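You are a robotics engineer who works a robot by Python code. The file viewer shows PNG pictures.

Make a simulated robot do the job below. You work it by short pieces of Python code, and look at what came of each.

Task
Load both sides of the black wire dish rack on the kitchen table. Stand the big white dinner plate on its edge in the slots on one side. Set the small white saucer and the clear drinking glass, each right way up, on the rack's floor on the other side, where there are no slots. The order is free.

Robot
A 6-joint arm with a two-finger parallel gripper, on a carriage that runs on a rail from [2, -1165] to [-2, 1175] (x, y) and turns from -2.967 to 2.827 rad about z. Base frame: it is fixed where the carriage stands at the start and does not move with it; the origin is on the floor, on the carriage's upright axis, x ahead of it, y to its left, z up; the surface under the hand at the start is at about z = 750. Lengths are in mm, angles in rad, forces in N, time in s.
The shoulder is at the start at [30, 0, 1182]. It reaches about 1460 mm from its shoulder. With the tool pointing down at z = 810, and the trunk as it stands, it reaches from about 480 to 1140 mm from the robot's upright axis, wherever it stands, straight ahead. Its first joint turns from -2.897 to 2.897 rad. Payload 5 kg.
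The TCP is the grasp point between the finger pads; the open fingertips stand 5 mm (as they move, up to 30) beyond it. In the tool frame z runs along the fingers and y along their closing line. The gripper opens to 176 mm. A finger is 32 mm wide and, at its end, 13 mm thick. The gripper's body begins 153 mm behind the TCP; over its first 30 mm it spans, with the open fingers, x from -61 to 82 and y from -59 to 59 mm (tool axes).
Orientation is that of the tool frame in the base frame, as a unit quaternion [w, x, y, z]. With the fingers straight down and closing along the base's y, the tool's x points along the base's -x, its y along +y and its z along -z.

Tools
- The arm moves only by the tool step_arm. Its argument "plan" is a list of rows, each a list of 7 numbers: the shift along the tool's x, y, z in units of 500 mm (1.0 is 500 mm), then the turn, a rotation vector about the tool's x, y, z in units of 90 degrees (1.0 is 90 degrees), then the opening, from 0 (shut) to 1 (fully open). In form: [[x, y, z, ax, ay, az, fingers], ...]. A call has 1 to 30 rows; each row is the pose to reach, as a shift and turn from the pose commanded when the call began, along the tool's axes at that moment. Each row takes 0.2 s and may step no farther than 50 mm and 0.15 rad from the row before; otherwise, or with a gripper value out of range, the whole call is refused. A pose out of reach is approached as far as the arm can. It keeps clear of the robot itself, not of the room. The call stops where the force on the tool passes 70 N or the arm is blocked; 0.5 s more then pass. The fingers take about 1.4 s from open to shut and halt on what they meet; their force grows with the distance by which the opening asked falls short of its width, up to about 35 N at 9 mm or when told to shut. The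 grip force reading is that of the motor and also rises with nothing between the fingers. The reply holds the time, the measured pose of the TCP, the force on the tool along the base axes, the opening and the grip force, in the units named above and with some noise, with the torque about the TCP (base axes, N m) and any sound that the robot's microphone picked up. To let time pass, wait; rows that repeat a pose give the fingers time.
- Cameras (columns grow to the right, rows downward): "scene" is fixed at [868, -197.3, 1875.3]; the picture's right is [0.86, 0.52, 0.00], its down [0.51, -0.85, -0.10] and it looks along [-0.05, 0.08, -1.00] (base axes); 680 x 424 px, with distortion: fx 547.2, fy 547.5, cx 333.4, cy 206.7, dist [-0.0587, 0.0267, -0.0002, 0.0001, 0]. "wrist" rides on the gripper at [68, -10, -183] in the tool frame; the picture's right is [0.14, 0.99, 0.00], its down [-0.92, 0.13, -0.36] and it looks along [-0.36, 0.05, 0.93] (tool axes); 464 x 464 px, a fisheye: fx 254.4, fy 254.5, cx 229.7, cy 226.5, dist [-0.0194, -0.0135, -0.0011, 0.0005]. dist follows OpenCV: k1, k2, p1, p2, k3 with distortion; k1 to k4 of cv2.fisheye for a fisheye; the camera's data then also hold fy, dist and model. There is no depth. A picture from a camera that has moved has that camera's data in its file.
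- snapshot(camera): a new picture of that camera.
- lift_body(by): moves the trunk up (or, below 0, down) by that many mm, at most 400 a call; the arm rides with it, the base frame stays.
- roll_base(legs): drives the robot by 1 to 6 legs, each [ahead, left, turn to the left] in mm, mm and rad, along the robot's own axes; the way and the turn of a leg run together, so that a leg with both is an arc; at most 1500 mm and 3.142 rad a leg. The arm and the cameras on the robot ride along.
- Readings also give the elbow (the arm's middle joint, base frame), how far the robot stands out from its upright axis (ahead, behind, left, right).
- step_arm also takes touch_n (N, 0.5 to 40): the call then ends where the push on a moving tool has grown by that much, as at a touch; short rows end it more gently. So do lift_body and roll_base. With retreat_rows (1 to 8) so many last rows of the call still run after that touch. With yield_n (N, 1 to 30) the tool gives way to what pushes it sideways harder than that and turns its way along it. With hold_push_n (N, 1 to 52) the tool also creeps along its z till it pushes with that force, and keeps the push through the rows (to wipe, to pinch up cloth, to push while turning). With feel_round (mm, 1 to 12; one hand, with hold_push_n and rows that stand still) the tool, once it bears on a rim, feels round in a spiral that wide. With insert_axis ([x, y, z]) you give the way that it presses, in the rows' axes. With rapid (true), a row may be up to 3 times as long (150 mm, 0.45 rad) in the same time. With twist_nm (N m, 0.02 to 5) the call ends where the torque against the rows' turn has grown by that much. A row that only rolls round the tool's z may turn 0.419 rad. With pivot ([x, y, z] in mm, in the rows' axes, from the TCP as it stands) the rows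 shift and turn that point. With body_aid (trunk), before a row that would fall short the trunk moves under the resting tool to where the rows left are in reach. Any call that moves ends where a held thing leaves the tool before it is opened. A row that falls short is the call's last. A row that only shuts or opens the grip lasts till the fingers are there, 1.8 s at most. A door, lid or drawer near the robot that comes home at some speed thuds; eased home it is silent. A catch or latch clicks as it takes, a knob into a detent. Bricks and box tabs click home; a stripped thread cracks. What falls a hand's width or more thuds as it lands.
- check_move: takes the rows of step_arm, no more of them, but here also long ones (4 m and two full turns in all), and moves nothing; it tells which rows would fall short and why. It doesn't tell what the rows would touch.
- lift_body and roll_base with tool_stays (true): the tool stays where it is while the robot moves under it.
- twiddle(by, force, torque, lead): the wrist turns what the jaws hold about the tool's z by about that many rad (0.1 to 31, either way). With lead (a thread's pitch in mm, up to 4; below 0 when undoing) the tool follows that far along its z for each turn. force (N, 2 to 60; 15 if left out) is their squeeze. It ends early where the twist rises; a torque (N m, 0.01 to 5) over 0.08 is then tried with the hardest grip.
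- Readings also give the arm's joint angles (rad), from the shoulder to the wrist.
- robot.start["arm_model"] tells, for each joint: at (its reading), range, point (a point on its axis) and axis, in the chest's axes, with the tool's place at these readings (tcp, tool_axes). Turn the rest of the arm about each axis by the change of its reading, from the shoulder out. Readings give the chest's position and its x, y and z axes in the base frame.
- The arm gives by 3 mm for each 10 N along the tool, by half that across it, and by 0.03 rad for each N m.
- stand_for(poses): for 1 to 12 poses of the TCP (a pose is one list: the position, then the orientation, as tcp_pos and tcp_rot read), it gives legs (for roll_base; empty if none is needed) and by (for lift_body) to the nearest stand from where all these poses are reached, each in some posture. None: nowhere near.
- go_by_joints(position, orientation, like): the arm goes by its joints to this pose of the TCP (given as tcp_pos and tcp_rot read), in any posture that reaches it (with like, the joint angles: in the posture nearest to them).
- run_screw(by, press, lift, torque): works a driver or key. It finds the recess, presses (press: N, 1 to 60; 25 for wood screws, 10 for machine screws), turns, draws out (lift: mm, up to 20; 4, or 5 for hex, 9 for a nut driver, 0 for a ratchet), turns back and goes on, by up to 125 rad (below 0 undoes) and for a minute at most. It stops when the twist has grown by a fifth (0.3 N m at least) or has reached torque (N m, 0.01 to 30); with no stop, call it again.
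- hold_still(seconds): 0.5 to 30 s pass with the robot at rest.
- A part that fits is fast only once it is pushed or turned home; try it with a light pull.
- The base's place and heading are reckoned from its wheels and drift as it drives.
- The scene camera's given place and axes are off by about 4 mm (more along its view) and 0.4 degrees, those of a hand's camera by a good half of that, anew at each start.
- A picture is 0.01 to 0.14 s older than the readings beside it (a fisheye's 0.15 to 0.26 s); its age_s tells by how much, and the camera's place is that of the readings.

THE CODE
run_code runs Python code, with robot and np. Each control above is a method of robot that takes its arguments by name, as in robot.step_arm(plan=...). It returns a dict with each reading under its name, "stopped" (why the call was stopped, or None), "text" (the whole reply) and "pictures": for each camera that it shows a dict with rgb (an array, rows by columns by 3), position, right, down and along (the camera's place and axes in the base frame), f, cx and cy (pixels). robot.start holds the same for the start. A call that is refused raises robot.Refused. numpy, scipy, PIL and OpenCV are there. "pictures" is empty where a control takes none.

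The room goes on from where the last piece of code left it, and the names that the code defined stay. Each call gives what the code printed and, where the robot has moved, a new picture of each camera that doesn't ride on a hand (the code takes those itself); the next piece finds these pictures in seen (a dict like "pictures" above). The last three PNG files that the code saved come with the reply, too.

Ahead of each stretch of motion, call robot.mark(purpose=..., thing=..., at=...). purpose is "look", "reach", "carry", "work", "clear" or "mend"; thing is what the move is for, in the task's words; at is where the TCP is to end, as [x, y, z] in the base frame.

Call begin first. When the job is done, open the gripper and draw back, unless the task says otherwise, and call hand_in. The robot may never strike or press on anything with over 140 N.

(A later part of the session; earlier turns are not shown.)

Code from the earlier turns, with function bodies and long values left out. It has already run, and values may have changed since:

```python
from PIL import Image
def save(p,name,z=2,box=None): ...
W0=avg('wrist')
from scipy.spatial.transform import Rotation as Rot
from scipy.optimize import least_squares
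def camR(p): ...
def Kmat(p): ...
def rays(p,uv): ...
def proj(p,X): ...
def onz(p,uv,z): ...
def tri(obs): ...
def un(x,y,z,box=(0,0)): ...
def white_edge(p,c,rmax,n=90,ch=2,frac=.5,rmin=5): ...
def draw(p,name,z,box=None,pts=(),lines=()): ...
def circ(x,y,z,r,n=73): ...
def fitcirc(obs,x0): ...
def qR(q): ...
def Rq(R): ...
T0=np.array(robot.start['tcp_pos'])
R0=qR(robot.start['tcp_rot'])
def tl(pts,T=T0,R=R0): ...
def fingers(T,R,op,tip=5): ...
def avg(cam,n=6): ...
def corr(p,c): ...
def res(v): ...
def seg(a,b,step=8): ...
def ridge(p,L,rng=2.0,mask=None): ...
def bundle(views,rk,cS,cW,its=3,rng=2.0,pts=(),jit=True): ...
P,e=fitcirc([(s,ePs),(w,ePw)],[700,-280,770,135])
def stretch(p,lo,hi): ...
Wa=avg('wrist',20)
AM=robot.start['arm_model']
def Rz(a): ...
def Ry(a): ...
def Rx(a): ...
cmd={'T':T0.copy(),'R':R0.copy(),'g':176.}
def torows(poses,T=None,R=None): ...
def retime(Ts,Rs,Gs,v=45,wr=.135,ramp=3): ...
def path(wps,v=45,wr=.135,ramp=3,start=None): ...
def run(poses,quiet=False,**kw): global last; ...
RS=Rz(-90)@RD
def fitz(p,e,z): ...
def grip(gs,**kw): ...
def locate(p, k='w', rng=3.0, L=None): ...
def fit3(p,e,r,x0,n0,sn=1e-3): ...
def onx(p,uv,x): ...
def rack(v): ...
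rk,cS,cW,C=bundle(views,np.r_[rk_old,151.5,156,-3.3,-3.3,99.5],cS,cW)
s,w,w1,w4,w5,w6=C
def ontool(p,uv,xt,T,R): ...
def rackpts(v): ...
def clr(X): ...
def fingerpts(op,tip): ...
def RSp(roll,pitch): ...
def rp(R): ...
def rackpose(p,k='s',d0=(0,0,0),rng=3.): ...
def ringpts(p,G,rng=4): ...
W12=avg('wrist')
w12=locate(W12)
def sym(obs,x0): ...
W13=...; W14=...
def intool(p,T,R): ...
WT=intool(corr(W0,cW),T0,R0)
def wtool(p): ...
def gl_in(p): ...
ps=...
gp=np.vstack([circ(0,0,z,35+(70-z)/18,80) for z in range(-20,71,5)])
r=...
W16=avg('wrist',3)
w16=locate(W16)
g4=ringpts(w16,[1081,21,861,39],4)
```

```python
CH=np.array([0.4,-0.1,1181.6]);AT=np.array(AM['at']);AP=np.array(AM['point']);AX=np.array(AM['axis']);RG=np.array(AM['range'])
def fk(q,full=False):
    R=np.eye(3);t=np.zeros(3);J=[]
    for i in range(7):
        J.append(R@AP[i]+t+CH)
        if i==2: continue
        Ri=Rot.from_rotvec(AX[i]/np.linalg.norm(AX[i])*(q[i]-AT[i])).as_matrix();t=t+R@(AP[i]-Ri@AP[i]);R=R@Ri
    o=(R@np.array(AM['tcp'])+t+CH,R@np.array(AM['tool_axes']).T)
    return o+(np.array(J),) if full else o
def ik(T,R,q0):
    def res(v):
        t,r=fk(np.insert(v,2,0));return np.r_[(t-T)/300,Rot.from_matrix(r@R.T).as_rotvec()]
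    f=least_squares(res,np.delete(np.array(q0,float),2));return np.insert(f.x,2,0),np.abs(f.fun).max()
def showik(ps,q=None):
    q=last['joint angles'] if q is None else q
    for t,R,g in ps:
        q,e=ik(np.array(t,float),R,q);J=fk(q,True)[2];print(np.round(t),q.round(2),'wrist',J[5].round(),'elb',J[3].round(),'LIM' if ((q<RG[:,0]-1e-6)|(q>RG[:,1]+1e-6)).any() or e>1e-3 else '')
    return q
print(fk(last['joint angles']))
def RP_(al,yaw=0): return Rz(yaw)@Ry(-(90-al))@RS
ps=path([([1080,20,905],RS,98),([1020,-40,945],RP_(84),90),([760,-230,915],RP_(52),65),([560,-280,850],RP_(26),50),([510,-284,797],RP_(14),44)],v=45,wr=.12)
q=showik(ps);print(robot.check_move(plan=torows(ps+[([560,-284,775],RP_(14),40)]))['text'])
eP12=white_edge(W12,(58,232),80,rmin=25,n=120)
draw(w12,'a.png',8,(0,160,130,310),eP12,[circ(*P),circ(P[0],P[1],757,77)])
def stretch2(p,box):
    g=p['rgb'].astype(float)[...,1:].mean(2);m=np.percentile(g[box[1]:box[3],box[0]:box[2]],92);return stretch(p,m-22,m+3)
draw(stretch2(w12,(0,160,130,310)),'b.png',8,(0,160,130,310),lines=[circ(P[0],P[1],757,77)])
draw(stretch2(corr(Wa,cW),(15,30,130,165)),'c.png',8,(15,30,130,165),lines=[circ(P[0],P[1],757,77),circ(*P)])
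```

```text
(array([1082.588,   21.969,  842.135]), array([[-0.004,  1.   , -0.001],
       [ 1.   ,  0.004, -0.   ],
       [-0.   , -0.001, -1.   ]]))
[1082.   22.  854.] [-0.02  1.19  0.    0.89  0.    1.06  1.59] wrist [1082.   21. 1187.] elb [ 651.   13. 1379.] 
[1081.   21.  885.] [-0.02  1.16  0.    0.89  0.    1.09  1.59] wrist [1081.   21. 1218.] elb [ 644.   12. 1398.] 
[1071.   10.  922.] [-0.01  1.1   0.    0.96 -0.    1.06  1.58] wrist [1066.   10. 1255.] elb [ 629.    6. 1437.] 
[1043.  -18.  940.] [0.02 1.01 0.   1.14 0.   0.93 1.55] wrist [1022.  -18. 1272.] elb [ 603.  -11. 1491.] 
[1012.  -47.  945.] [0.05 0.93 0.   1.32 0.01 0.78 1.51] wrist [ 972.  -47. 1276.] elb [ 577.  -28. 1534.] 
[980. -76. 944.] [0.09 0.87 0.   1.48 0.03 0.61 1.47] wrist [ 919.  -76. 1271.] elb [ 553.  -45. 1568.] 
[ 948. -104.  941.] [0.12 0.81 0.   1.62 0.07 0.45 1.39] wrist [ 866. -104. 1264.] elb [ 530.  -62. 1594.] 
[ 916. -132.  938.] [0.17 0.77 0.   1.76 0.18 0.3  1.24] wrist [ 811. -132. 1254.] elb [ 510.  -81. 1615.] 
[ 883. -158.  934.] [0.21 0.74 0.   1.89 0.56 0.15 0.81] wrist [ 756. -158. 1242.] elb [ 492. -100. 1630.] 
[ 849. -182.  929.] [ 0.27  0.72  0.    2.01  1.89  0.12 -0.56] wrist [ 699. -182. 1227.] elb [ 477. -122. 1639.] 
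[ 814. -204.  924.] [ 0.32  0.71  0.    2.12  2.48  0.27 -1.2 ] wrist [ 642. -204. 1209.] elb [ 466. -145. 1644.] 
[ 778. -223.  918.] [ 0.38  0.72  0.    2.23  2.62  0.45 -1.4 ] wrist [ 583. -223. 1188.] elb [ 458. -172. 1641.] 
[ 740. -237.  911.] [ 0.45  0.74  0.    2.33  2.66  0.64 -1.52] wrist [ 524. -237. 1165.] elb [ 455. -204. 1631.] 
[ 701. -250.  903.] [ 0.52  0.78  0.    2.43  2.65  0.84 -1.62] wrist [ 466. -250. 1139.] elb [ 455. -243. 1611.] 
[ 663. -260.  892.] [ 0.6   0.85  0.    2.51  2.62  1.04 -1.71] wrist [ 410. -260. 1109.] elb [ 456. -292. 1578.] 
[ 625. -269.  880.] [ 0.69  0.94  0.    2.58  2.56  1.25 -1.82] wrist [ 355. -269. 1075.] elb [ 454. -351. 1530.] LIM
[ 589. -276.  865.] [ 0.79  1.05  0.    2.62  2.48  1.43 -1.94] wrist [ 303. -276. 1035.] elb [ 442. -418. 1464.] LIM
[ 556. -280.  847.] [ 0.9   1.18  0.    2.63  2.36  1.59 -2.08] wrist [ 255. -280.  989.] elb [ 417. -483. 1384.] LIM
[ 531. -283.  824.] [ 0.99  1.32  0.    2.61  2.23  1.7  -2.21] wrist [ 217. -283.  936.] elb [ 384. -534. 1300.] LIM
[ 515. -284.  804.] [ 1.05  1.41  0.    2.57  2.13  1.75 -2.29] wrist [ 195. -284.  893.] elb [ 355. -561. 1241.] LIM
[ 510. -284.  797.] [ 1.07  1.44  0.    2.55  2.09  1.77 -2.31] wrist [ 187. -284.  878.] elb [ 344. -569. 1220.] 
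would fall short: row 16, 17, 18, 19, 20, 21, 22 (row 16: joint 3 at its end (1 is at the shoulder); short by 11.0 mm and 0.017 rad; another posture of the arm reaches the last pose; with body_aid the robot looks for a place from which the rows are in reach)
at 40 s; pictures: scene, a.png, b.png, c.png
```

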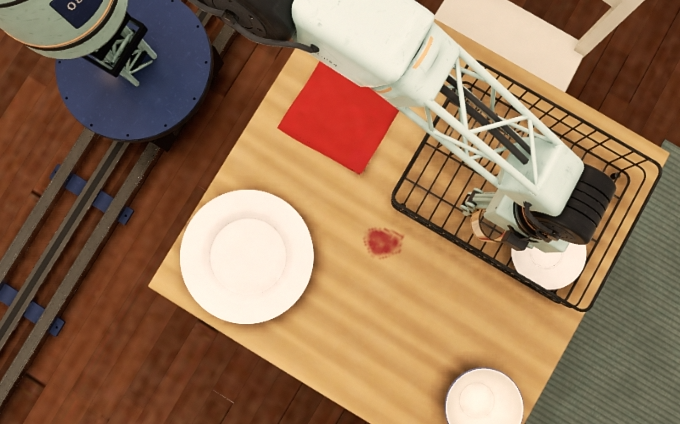

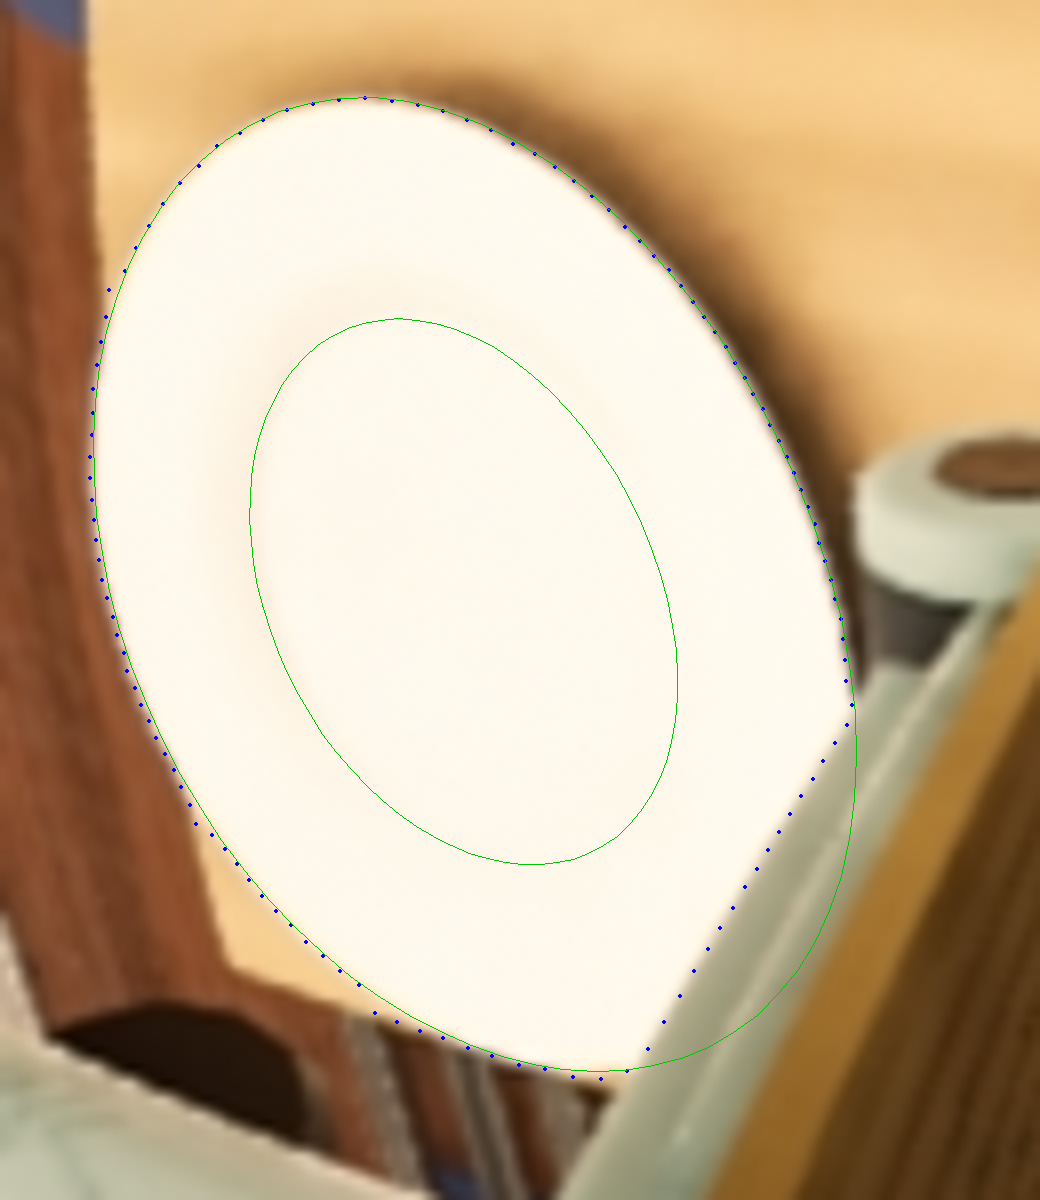

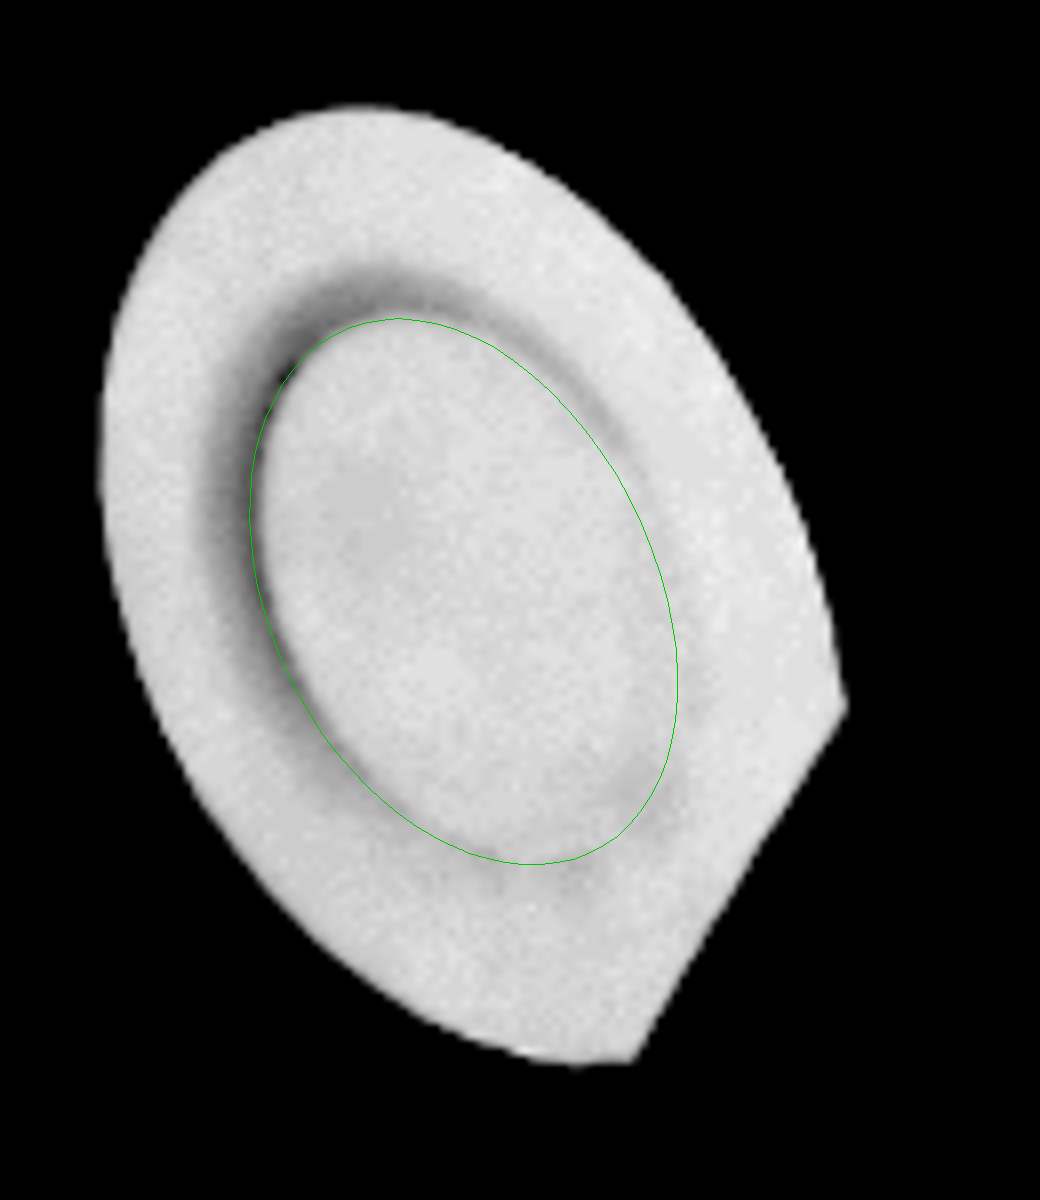

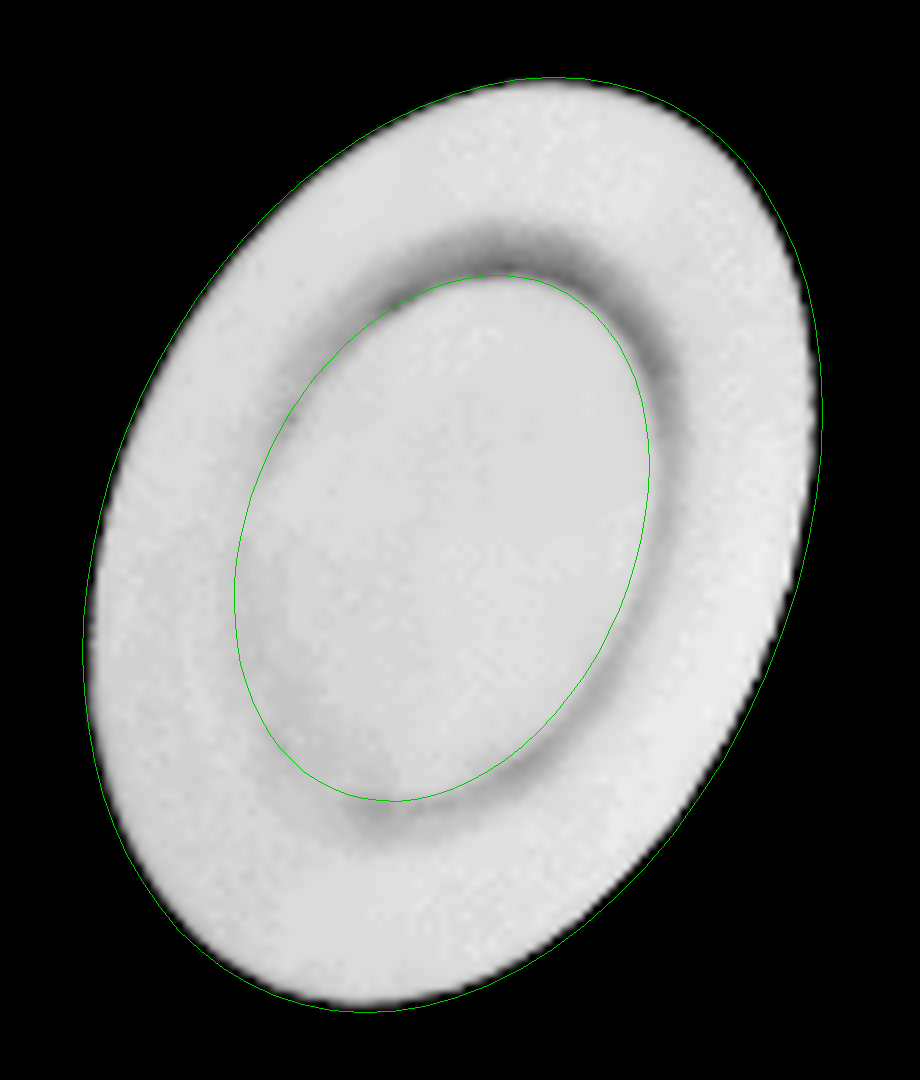

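```python
PC=np.array([696.5,-283.5])
def rad(rr,z,yaw): return [PC[0]-rr*np.cos(np.radians(yaw)),PC[1]-rr*np.sin(np.radians(yaw)),z]
YW=8
wp=[([1081,21,905],RS,98),([1030,-25,945],RP_(84,8),90),([780,-190,925],RP_(55,26),55),(rad(140,860,16),RP_(24,17),32),(rad(177,815,10),RP_(14,11),27),(rad(178,786,YW),RP_(10,YW),26)]
ps=path(wp,v=42,wr=.11)
q=showik(ps+[(rad(137,781,YW),RP_(10,YW),26)]);print(len(ps),robot.check_move(plan=torows(ps+[(rad(137,781,YW),RP_(10,YW),26)]))['text'])
# table edges from scene
for a in [(297,572),(652,1),(738,846)]: print(onz(s,un(*a,2),749.3))
print('cabinet on -y side, floor line',onz(w,[un(12,300,2),un(22,170,2)],0))
```

```text
[1082.   22.  853.] [-0.02  1.19  0.    0.89  0.    1.06  1.59] wrist [1082.   21. 1186.] elb [ 651.   13. 1379.] 
[1082.   22.  882.] [-0.02  1.17  0.    0.89  0.    1.08  1.59] wrist [1082.   21. 1215.] elb [ 645.   12. 1396.] 
[1075.   15.  919.] [-0.01  1.11  0.    0.94 -0.    1.08  1.57] wrist [1071.   15. 1252.] elb [ 633.    9. 1429.] 
[1052.   -6.  938.] [0.01 1.03 0.   1.1  0.01 0.96 1.47] wrist [1033.   -8. 1271.] elb [ 609.   -4. 1480.] 
[1025.  -29.  945.] [0.04 0.95 0.   1.27 0.03 0.81 1.37] wrist [ 987.  -35. 1276.] elb [ 585.  -20. 1523.] 
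[995. -51. 944.] [0.07 0.89 0.   1.42 0.08 0.67 1.24] wrist [ 939.  -64. 1272.] elb [ 562.  -38. 1556.] 
[965. -73. 943.] [0.11 0.84 0.   1.56 0.18 0.53 1.06] wrist [ 890.  -95. 1267.] elb [ 540.  -56. 1582.] 
[934. -94. 941.] [0.15 0.8  0.   1.68 0.35 0.42 0.81] wrist [ 841. -126. 1259.] elb [ 521.  -76. 1603.] 
[ 902. -114.  938.] [0.2  0.77 0.   1.8  0.64 0.34 0.44] wrist [ 792. -158. 1250.] elb [ 503.  -98. 1619.] 
[ 870. -134.  935.] [ 0.26  0.74  0.    1.9   1.04  0.31 -0.06] wrist [ 743. -190. 1238.] elb [ 487. -122. 1629.] 
[ 837. -154.  932.] [ 0.32  0.73  0.    1.99  1.43  0.34 -0.53] wrist [ 694. -222. 1225.] elb [ 473. -148. 1636.] 
[ 804. -175.  928.] [ 0.39  0.72  0.    2.08  1.7   0.41 -0.89] wrist [ 645. -253. 1210.] elb [ 460. -177. 1638.] 
[ 771. -196.  924.] [ 0.46  0.73  0.    2.15  1.86  0.51 -1.14] wrist [ 595. -281. 1193.] elb [ 448. -208. 1636.] 
[ 739. -218.  919.] [ 0.54  0.74  0.    2.22  1.95  0.61 -1.31] wrist [ 547. -310. 1175.] elb [ 436. -243. 1629.] 
[ 708. -242.  913.] [ 0.62  0.77  0.    2.27  1.98  0.72 -1.44] wrist [ 499. -338. 1154.] elb [ 423. -283. 1617.] 
[ 678. -265.  905.] [ 0.71  0.81  0.    2.31  1.99  0.82 -1.55] wrist [ 452. -364. 1130.] elb [ 409. -326. 1599.] 
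[ 647. -286.  897.] [ 0.8   0.85  0.    2.34  1.99  0.93 -1.64] wrist [ 405. -386. 1102.] elb [ 392. -373. 1574.] 
[ 617. -304.  886.] [ 0.89  0.91  0.    2.37  1.97  1.03 -1.73] wrist [ 358. -404. 1071.] elb [ 372. -421. 1543.] 
[ 588. -317.  874.] [ 0.97  0.99  0.    2.39  1.95  1.14 -1.82] wrist [ 312. -413. 1034.] elb [ 350. -468. 1502.] 
[ 561. -322.  859.] [ 1.04  1.08  0.    2.41  1.93  1.26 -1.93] wrist [ 269. -411.  993.] elb [ 328. -513. 1451.] 
[ 536. -319.  840.] [ 1.1   1.18  0.    2.43  1.92  1.38 -2.04] wrist [ 231. -396.  948.] elb [ 309. -552. 1387.] 
[ 522. -314.  816.] [ 1.14  1.29  0.    2.43  1.91  1.49 -2.14] wrist [ 206. -377.  898.] elb [ 299. -578. 1316.] 
[ 520. -310.  795.] [ 1.14  1.38  0.    2.41  1.91  1.58 -2.19] wrist [ 198. -360.  859.] elb [ 302. -587. 1260.] 
[ 520. -308.  786.] [ 1.13  1.41  0.    2.4   1.91  1.61 -2.21] wrist [ 195. -354.  844.] elb [ 305. -588. 1240.] 
[ 561. -303.  781.] [ 1.04  1.41  0.    2.37  1.99  1.66 -2.16] wrist [ 236. -348.  839.] elb [ 360. -558. 1244.] 
24 every row is in reach
[[ 552.874 -442.655  749.3  ]]
[[552.383 269.598 749.3  ]]
[[1079.975 -444.04   749.3  ]]
cabinet on -y side, floor line [[  894.696 -1439.553     0.   ]
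 [  429.249 -1452.387     0.   ]]
at 40 s; pictures: scene
```

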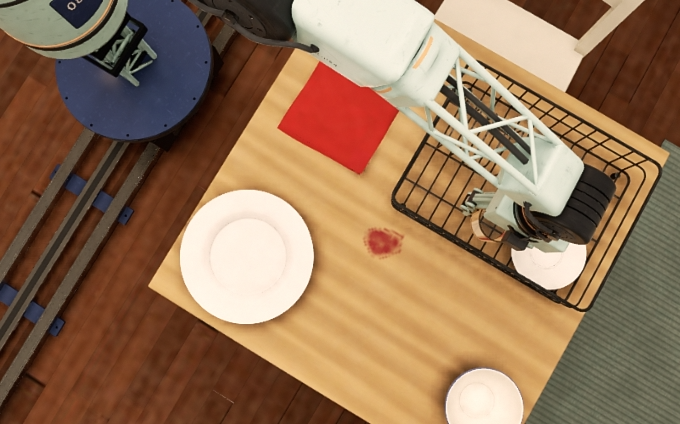

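```python
robot.mark(purpose='clear',thing='clear drinking glass',at=[1081,21,908])
r=run(path([([1081.5,21,908],RS,98)],v=30,ramp=1),quiet=True)
if not r['stopped']:
    robot.mark(purpose='reach',thing='big white dinner plate',at=[561,-303,781])
    wp=[([1030,-25,942],RP_(84,9),88),([780,-190,925],RP_(55,30),55),(rad(140,860,16),RP_(24,18),32),(rad(177,815,10),RP_(14,11),26),(rad(178,786,YW),RP_(10,YW),26)]
    ps=path(wp,v=42,wr=.11,ramp=3);print(len(ps));r=run(ps)
W17=avg('wrist');w17=corr(W17,cW);S17=avg('scene');s17=corr(S17,cS)
T=np.array(r['tcp_pos']);R=qR(r['tcp_rot'])
tbl=[seg([552.7,-443,749.3],[552.4,355,749.3],60),seg([552.7,-443,749.3],[1350,-444.5,749.3],60),seg([1350,-444.5,749.3],[1350,355,749.3],60)]
draw(w17,'a.png',3,(0,0,464,380),lines=tbl+[circ(*PC,771,135.3)]+fingers(T,R,r['opening'],29)+rack(rk));save(W17,'b.png',6,(110,60,340,360))
```

```text
23
time_s: 46.1
tcp_pos: [516.8, -306.0, 783.2]
tcp_rot: [0.425, 0.501, 0.577, 0.485]
contact_force: [0.6, 0.2, -0.3]
moment: [-0.02, -0.01, 0.0]
opening: 25.2
grip_force: 0.1
joint angles: [1.138, 1.421, 0.0, 2.403, 1.908, 1.621, -2.222]
elbow: [303.6, -589.2, 1232.8]
joints allow a turn about the tool's z of: [5.236, -0.698]
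trunk travel left (down, up): [-149.0, 201.0]
robot x, y, heading: [-2.8, -2.2, -0.003]
stands out: [552.0, 247.0, 1405.0, 1395.0]
chest position: [0.3, -0.1, 1181.7]
chest axes: [[1.0, -0.0001, 0.0001], [0.0001, 1.0, 0.0], [-0.0001, 0.0, 1.0]]
err [-3.432  2.273 -2.8  ] [-0.21  -0.354 -0.15 ]
at 46 s; pictures: scene, a.png, b.png
```

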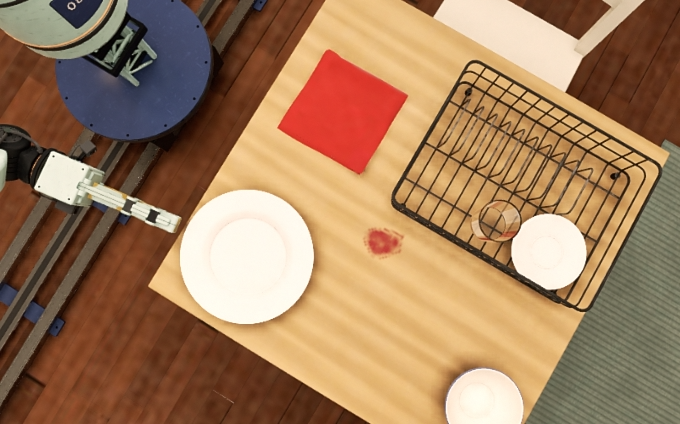

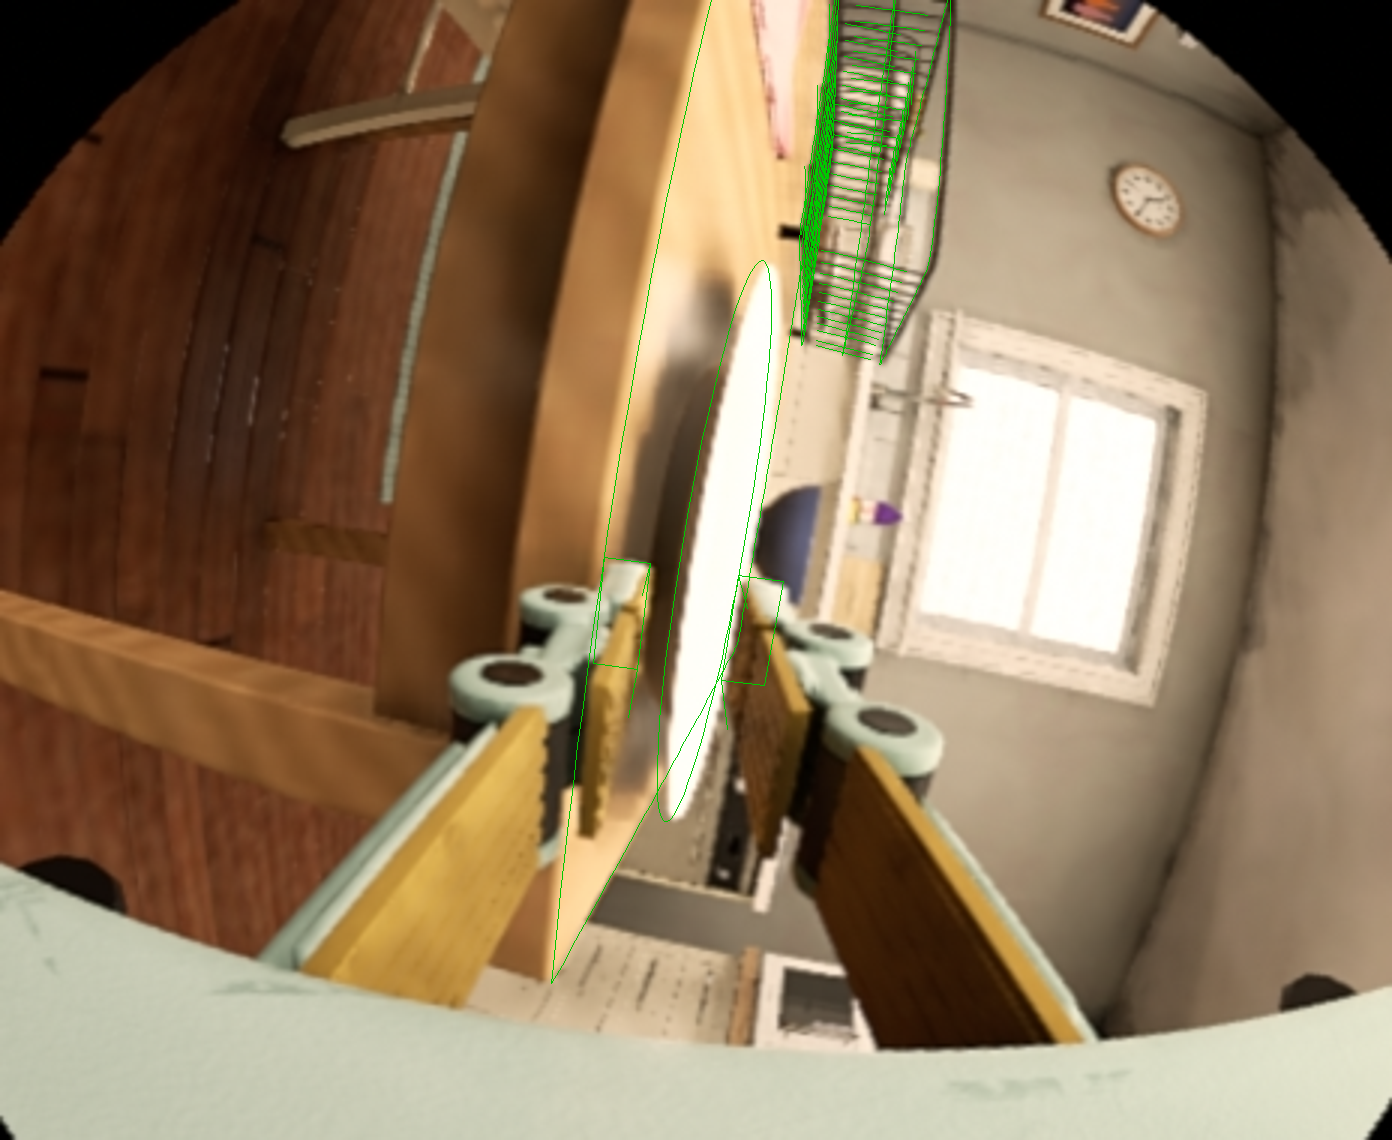

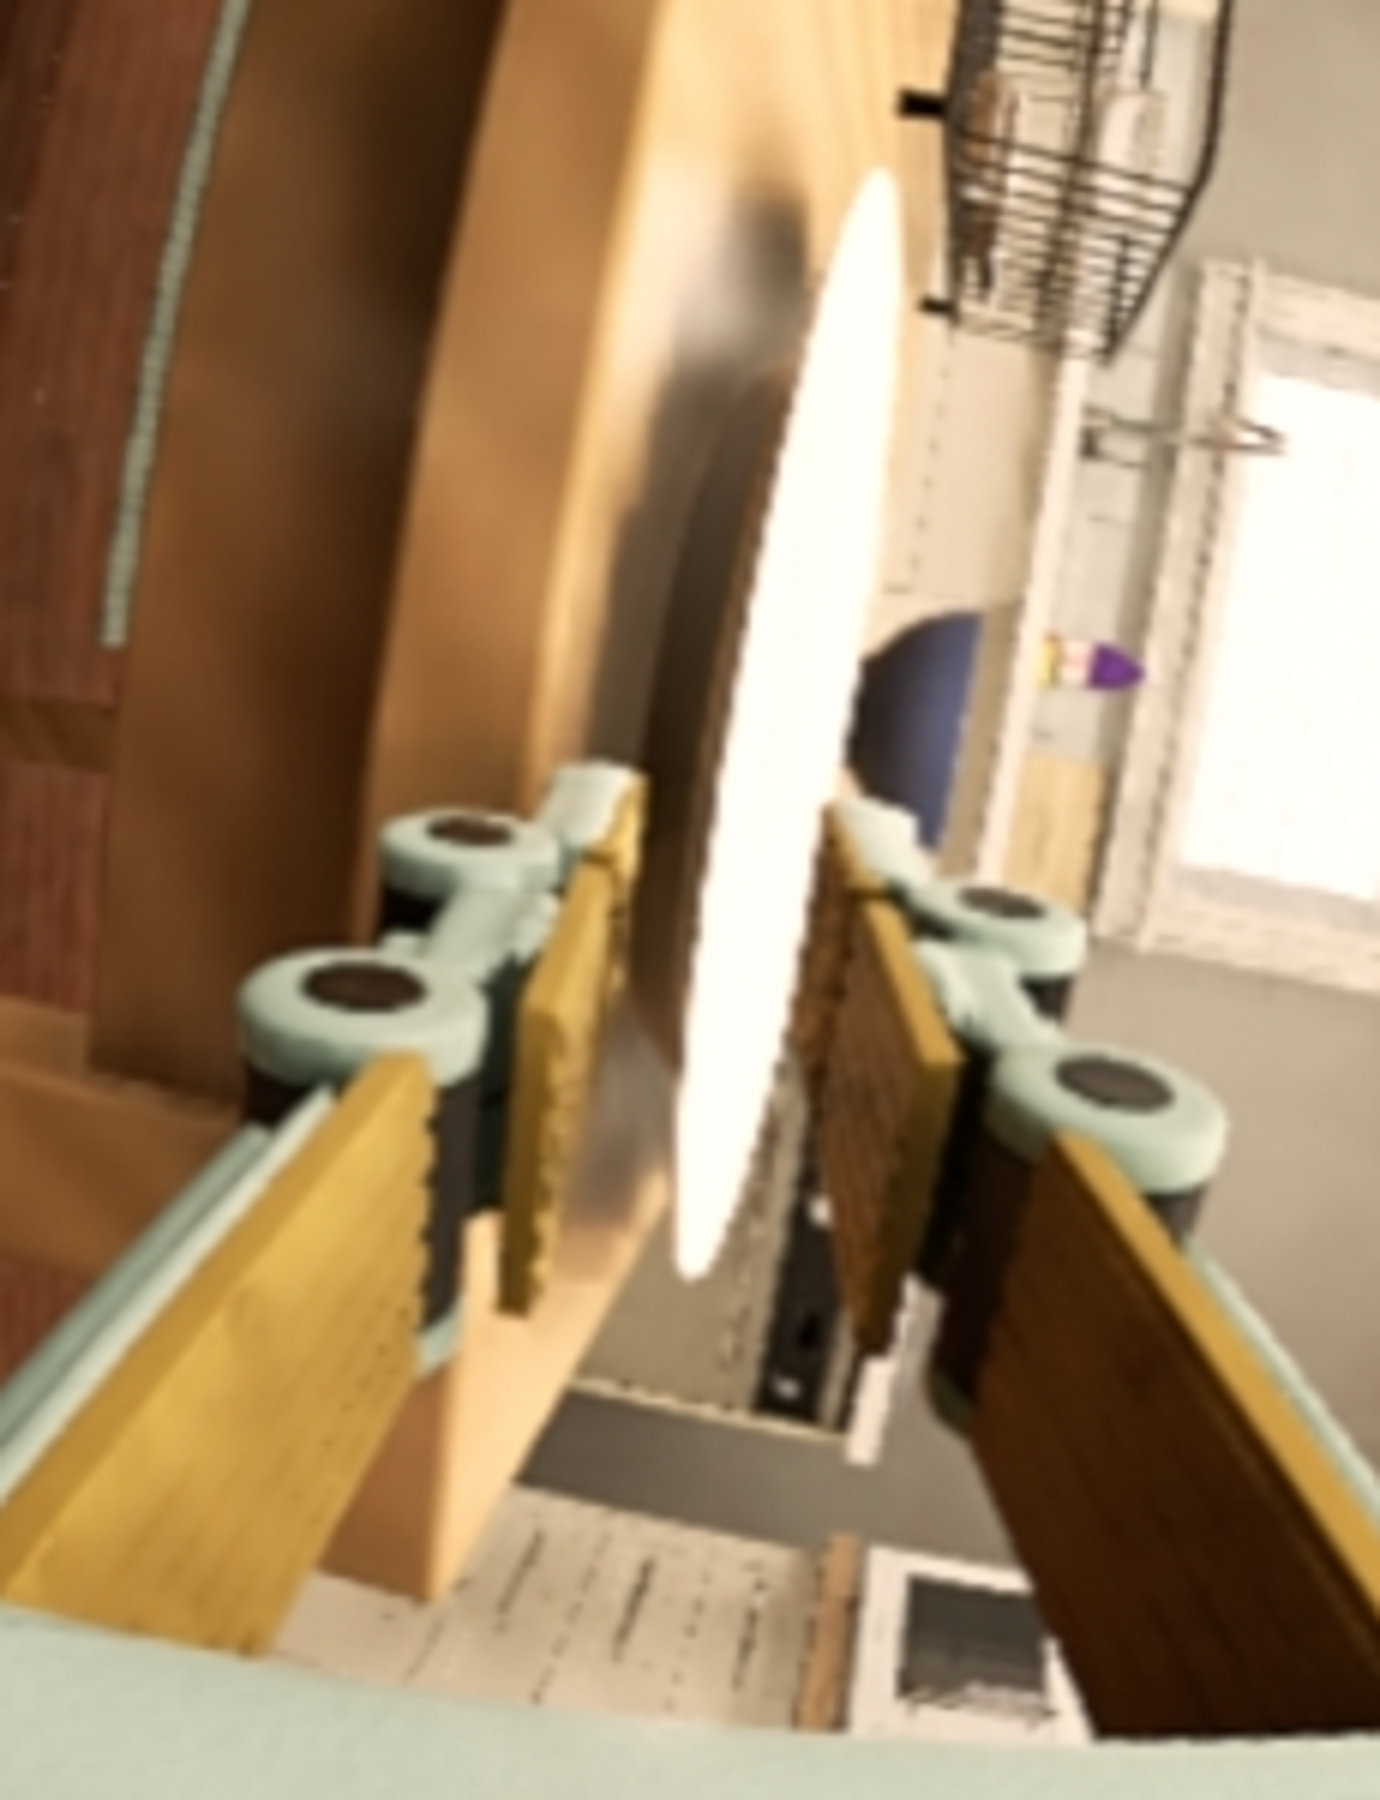

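```python
def oncyl(p,uv,c,rr):
    d=rays(p,uv);o=np.array(p['position']);out=[]
    for k in d:
        a=k[:2]@k[:2];b=k[:2]@(o[:2]-c);cc=(o[:2]-c)@(o[:2]-c)-rr*rr;t=(-b-np.sqrt(max(b*b-a*cc,0)))/a;out.append(o+k*t)
    return np.array(out)
Bx=(110,60);U=lambda L:[un(*q,6,Bx) for q in L]
print('cam',w17['position'])
print('plate in scene',fitz(s17,white_edge(S17,(247,256),80,rmin=50),773))
print('rim top',oncyl(w17,U([(800,375),(755,570),(718,780),(693,990)]),PC,134))
print('rim low',oncyl(w17,U([(735,570),(698,780),(675,950)]),PC,134.5))
print('edge',onx(w17,U([(650,50),(600,280),(560,480),(535,690),(452,1375),(432,1595)]),552.7))
print('foot',onz(w17,U([(690,450),(660,600),(642,740),(625,1000)]),749.3))
print('corner',tri([(w17,un(432,1602,6,Bx)),(s,un(297,572,2))]))
print('tip corners',tl([[16,-12.6,29],[16,-25.6,29],[-16,-25.6,29]],T,R))
for nm,q in[('knuckle out',(379,845)),('k centre',(470,830)),('tipback',(553,770)),('tip pad',(650,775)),('Rk out',(1085,935)),('Rk c',(1000,902)),('R tipback',(915,820)),('R pad',(828,803))]: print(nm,[ontool(w17,un(*q,6,Bx),xt,T,R)[0].round(1) for xt in(15,17,18.7)])
q=dict(w17);q['rgb']=(np.clip(W17['rgb']/150.,0,1)**.9*255).astype(np.uint8);save(q,'a.png',10,(170,80,280,280));save(S17,'b.png',12,(130,190,230,270))
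```

```text
cam [ 329.477 -268.125  805.713]
plate in scene (array([ 697.667, -283.933,  135.204]), np.float64(0.3887142437102694))
rim top [[ 578.016 -220.91   774.143]
 [ 565.531 -255.159  773.883]
 [ 562.587 -288.324  773.977]
 [ 568.467 -323.043  774.702]]
rim low [[ 564.909 -255.678  770.896]
 [ 562.105 -288.818  770.971]
 [ 566.145 -316.634  771.094]]
edge [[ 552.7   -174.592  745.806]
 [ 552.7   -214.557  745.019]
 [ 552.7   -246.497  744.31 ]
 [ 552.7   -278.633  745.659]
 [ 552.7   -393.195  746.56 ]
 [ 552.7   -440.606  746.843]]
foot [[ 625.132 -230.117  749.3  ]
 [ 620.229 -260.72   749.3  ]
 [ 624.974 -288.485  749.3  ]
 [ 651.963 -347.381  749.3  ]]
corner (array([ 552.559, -442.718,  747.088]), [0.5, 0.5])
tip corners [[ 540.847 -286.612  765.832]
 [ 538.689 -286.968  753.018]
 [ 543.059 -318.667  753.161]]
knuckle out [array([ 15. , -39.3, -21.2]), array([ 17. , -38. , -27.9]), array([ 18.7, -36.9, -33.6])]
k centre [array([ 15. , -30.6, -10.7]), array([ 17. , -29.7, -17.9]), array([ 18.7, -28.9, -23.9])]
tipback [array([ 15. , -24.6,  25.1]), array([ 17. , -23.9,  16.5]), array([ 18.7, -23.3,   9.2])]
tip pad [array([ 15. , -11.2,  29.6]), array([ 17. , -11.1,  20.8]), array([ 18.7, -10.9,  13.3])]
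Rk out [array([ 15. ,  40.8, -20. ]), array([ 17. ,  38.7, -26.7]), array([ 18.7,  37. , -32.5])]
Rk c [array([ 15. ,  32.2, -11.4]), array([ 17. ,  30.5, -18.5]), array([ 18.7,  29.1, -24.6])]
R tipback [array([15. , 26.3, 24.3]), array([17. , 24.9, 15.7]), array([18.7, 23.7,  8.4])]
R pad [array([15. , 14.1, 27.1]), array([17. , 13.2, 18.4]), array([18.7, 12.4, 11. ])]
at 46 s; pictures: a.png, b.png
```

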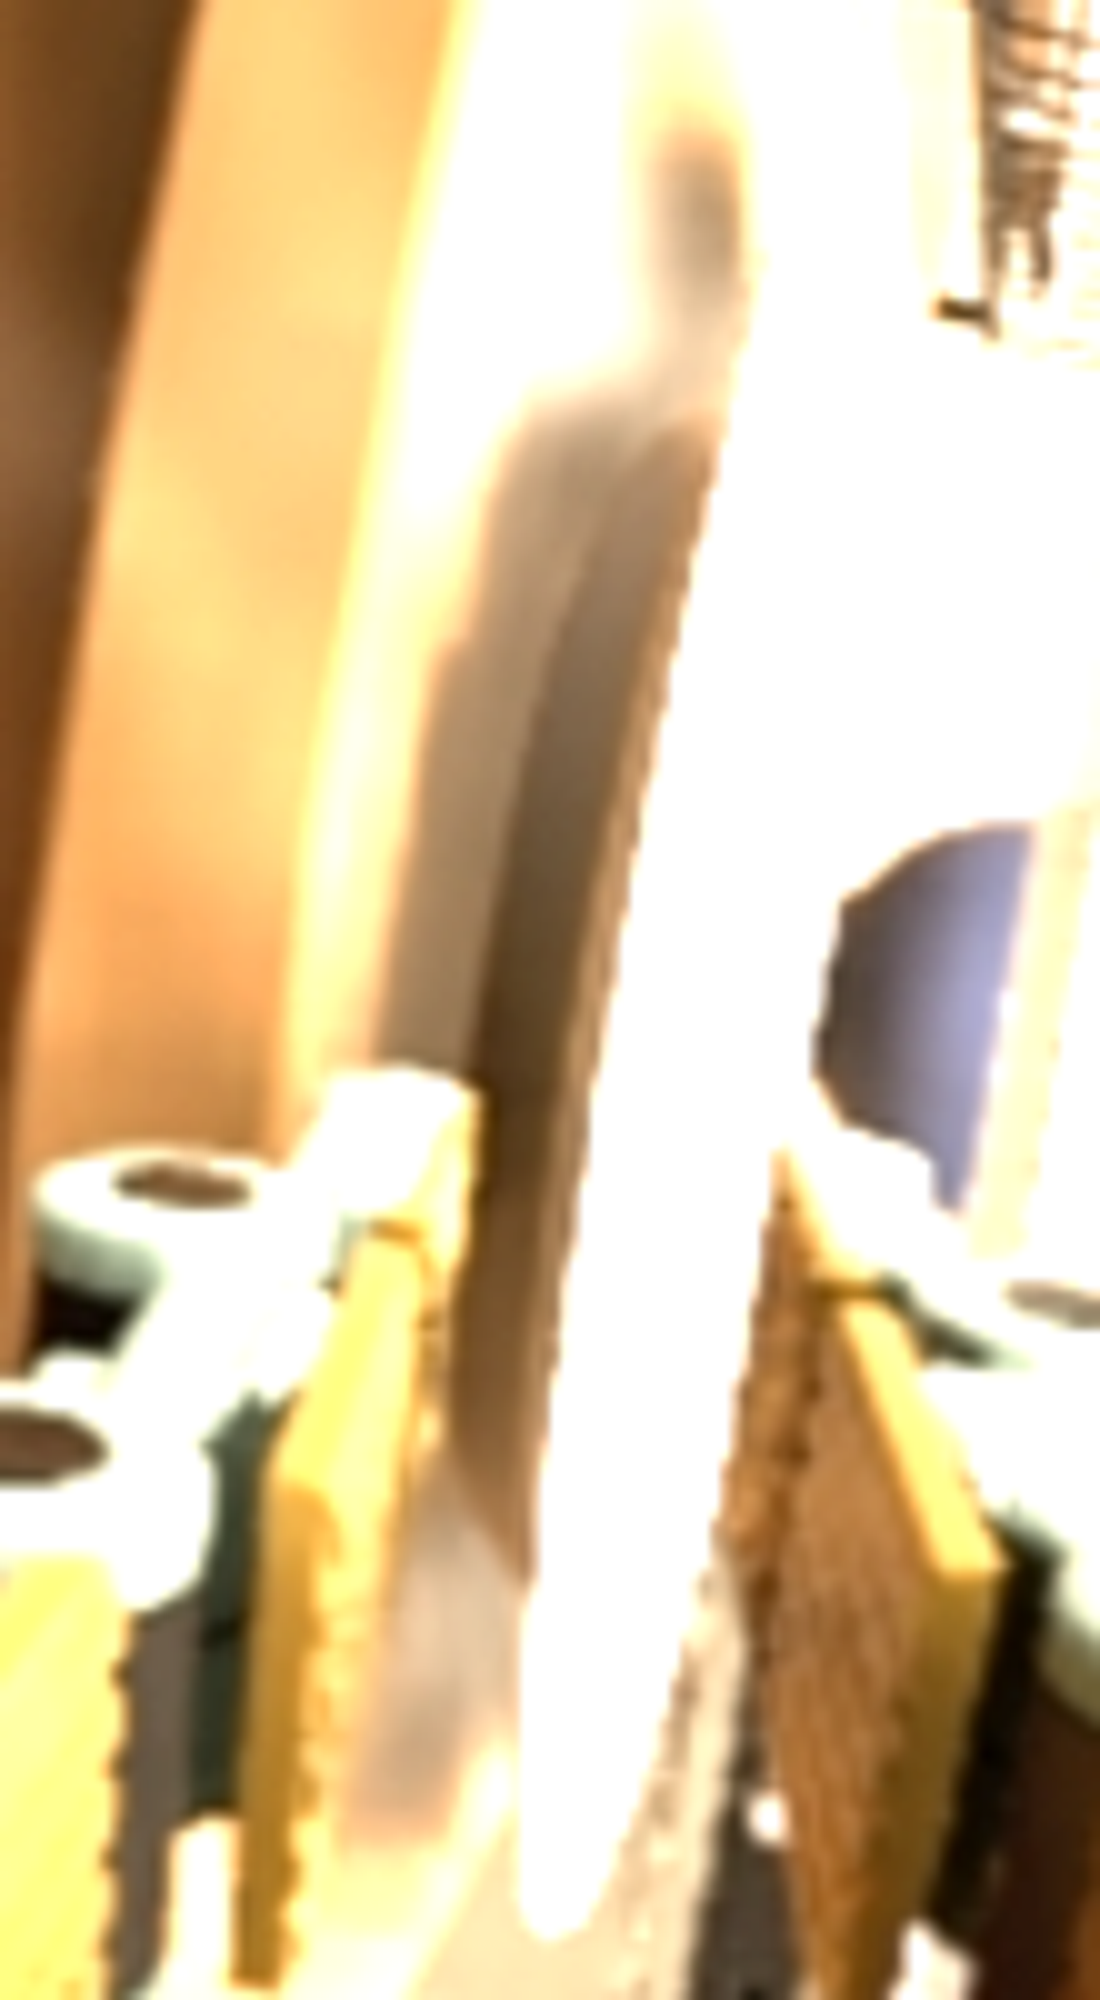

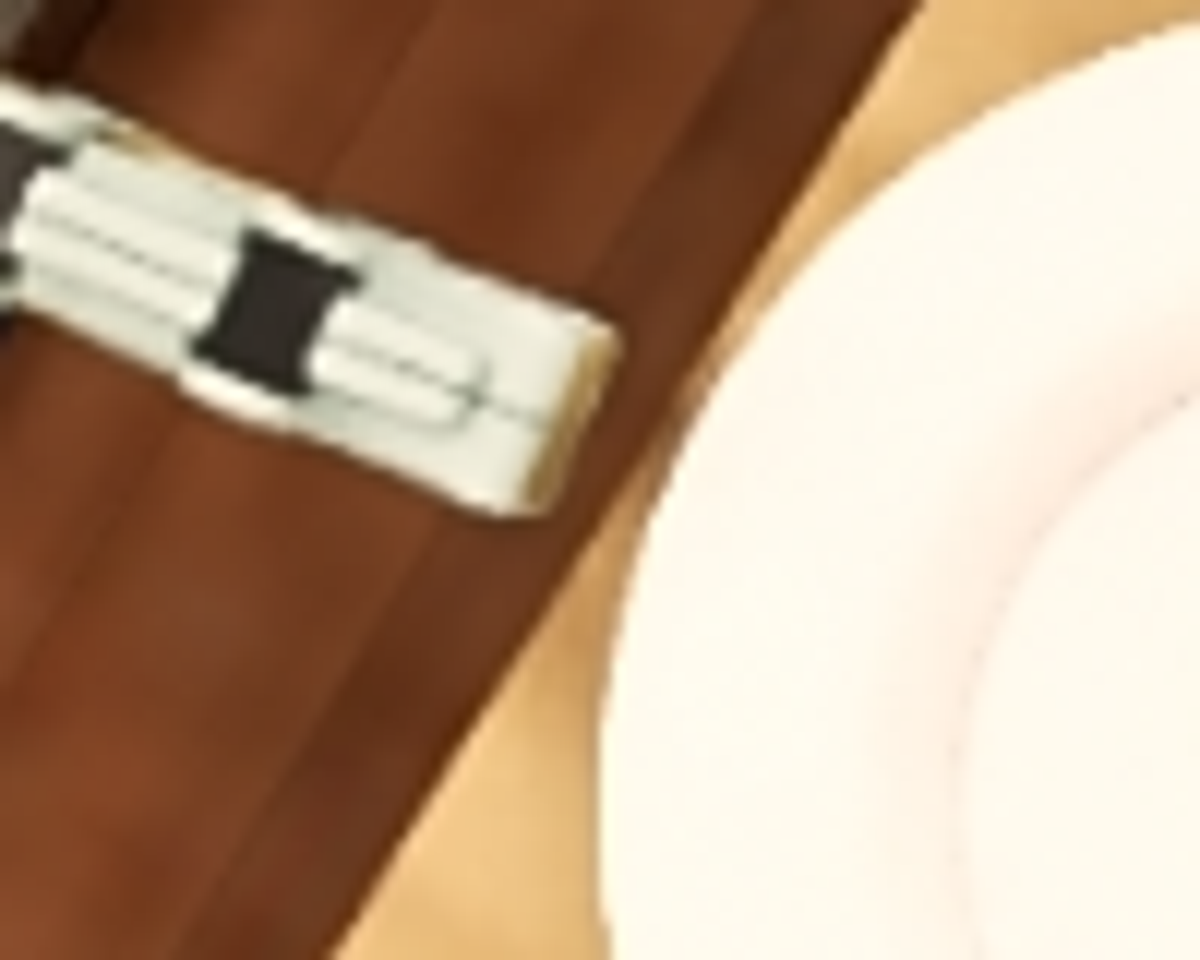

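```python
PC=np.array([697.5,-283.9])
def plate_side(Wx,r):
    wx=corr(Wx,cW);T=np.array(r['tcp_pos']);R=qR(r['tcp_rot']);im=Wx['rgb'][...,2].astype(float);out=[]
    for y in range(110,185,6):
        row=im[y,200:280];i=np.argmax(row>215);j=i
        while row[j]>150:j-=1
        out.append((200+j+(150-row[j])/(row[j+1]-row[j]),y))
    print('rim top z',oncyl(wx,out,PC,134)[:,2].round(1))
    c=tl([[0,-r['opening']/2+1,29],[0,-r['opening']/2-12,28]],T,R);print('pad tip, back',c,'depth',135-np.linalg.norm(c[0,:2]-PC))
    return wx
plate_side(W17,last)
ps=path([(rad(165,786,YW),RP_(13,YW),26),(rad(148,785,YW),RP_(14,YW),26)],v=5,wr=.03,ramp=1)
r=run(ps,touch_n=4)
W18=avg('wrist',3);w18=plate_side(W18,r);S18=avg('scene',3)
print('plate in scene',fitz(s17,white_edge(S18,(247,256),80,rmin=50),773))
save(W18,'a.png',5,(110,60,340,360))
```

```text
rim top z [773.2 773.1 773.7 774.  773.9 773.9 773.8 773.9 774.  774.2 774.1 774.
 774. ]
pad tip, back [[ 543.198 -302.435  766.89 ]
 [ 540.064 -302.924  754.243]] depth -20.411718460224222
STOPPED stopped in row 7: the force on the tool changed by as much as was asked; the commanded pose now lies on the row's line, as far along as the tool got
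time_s: 48.1
tcp_pos: [545.8, -302.9, 785.2]
tcp_rot: [0.408, 0.515, 0.593, 0.465]
contact_force: [0.0, -0.4, -0.4]
moment: [-0.04, -0.01, 0.01]
opening: 25.2
grip_force: 0.1
joint angles: [1.059, 1.372, 0.0, 2.416, 2.011, 1.599, -2.173]
elbow: [346.6, -560.9, 1260.6]
joints allow a turn about the tool's z of: [5.061, -0.698]
trunk travel left (down, up): [-149.0, 201.0]
robot x, y, heading: [-2.8, -2.2, -0.003]
stands out: [581.0, 247.0, 1405.0, 1395.0]
chest position: [0.2, -0.1, 1181.6]
chest axes: [[1.0, 0.0, 0.0002], [0.0, 1.0, 0.0], [-0.0002, 0.0, 1.0]]
stopped in row 7: the force on the tool changed by as much as was asked; the commanded pose now lies on the row's line, as far along as the tool got
err [0. 0. 0.] [0. 0. 0.]
rim top z [774.3 774.3 774.7 774.8 774.9 774.8 774.9 774.8 775.  774.9 774.9 775.
 775.1]
pad tip, back [[ 571.05  -299.518  767.129]
 [ 567.078 -300.126  754.725]] depth 7.58888323156566
plate in scene (array([ 697.677, -283.929,  135.192]), np.float64(0.6257403659880014))
at 48 s; pictures: scene, a.png
```

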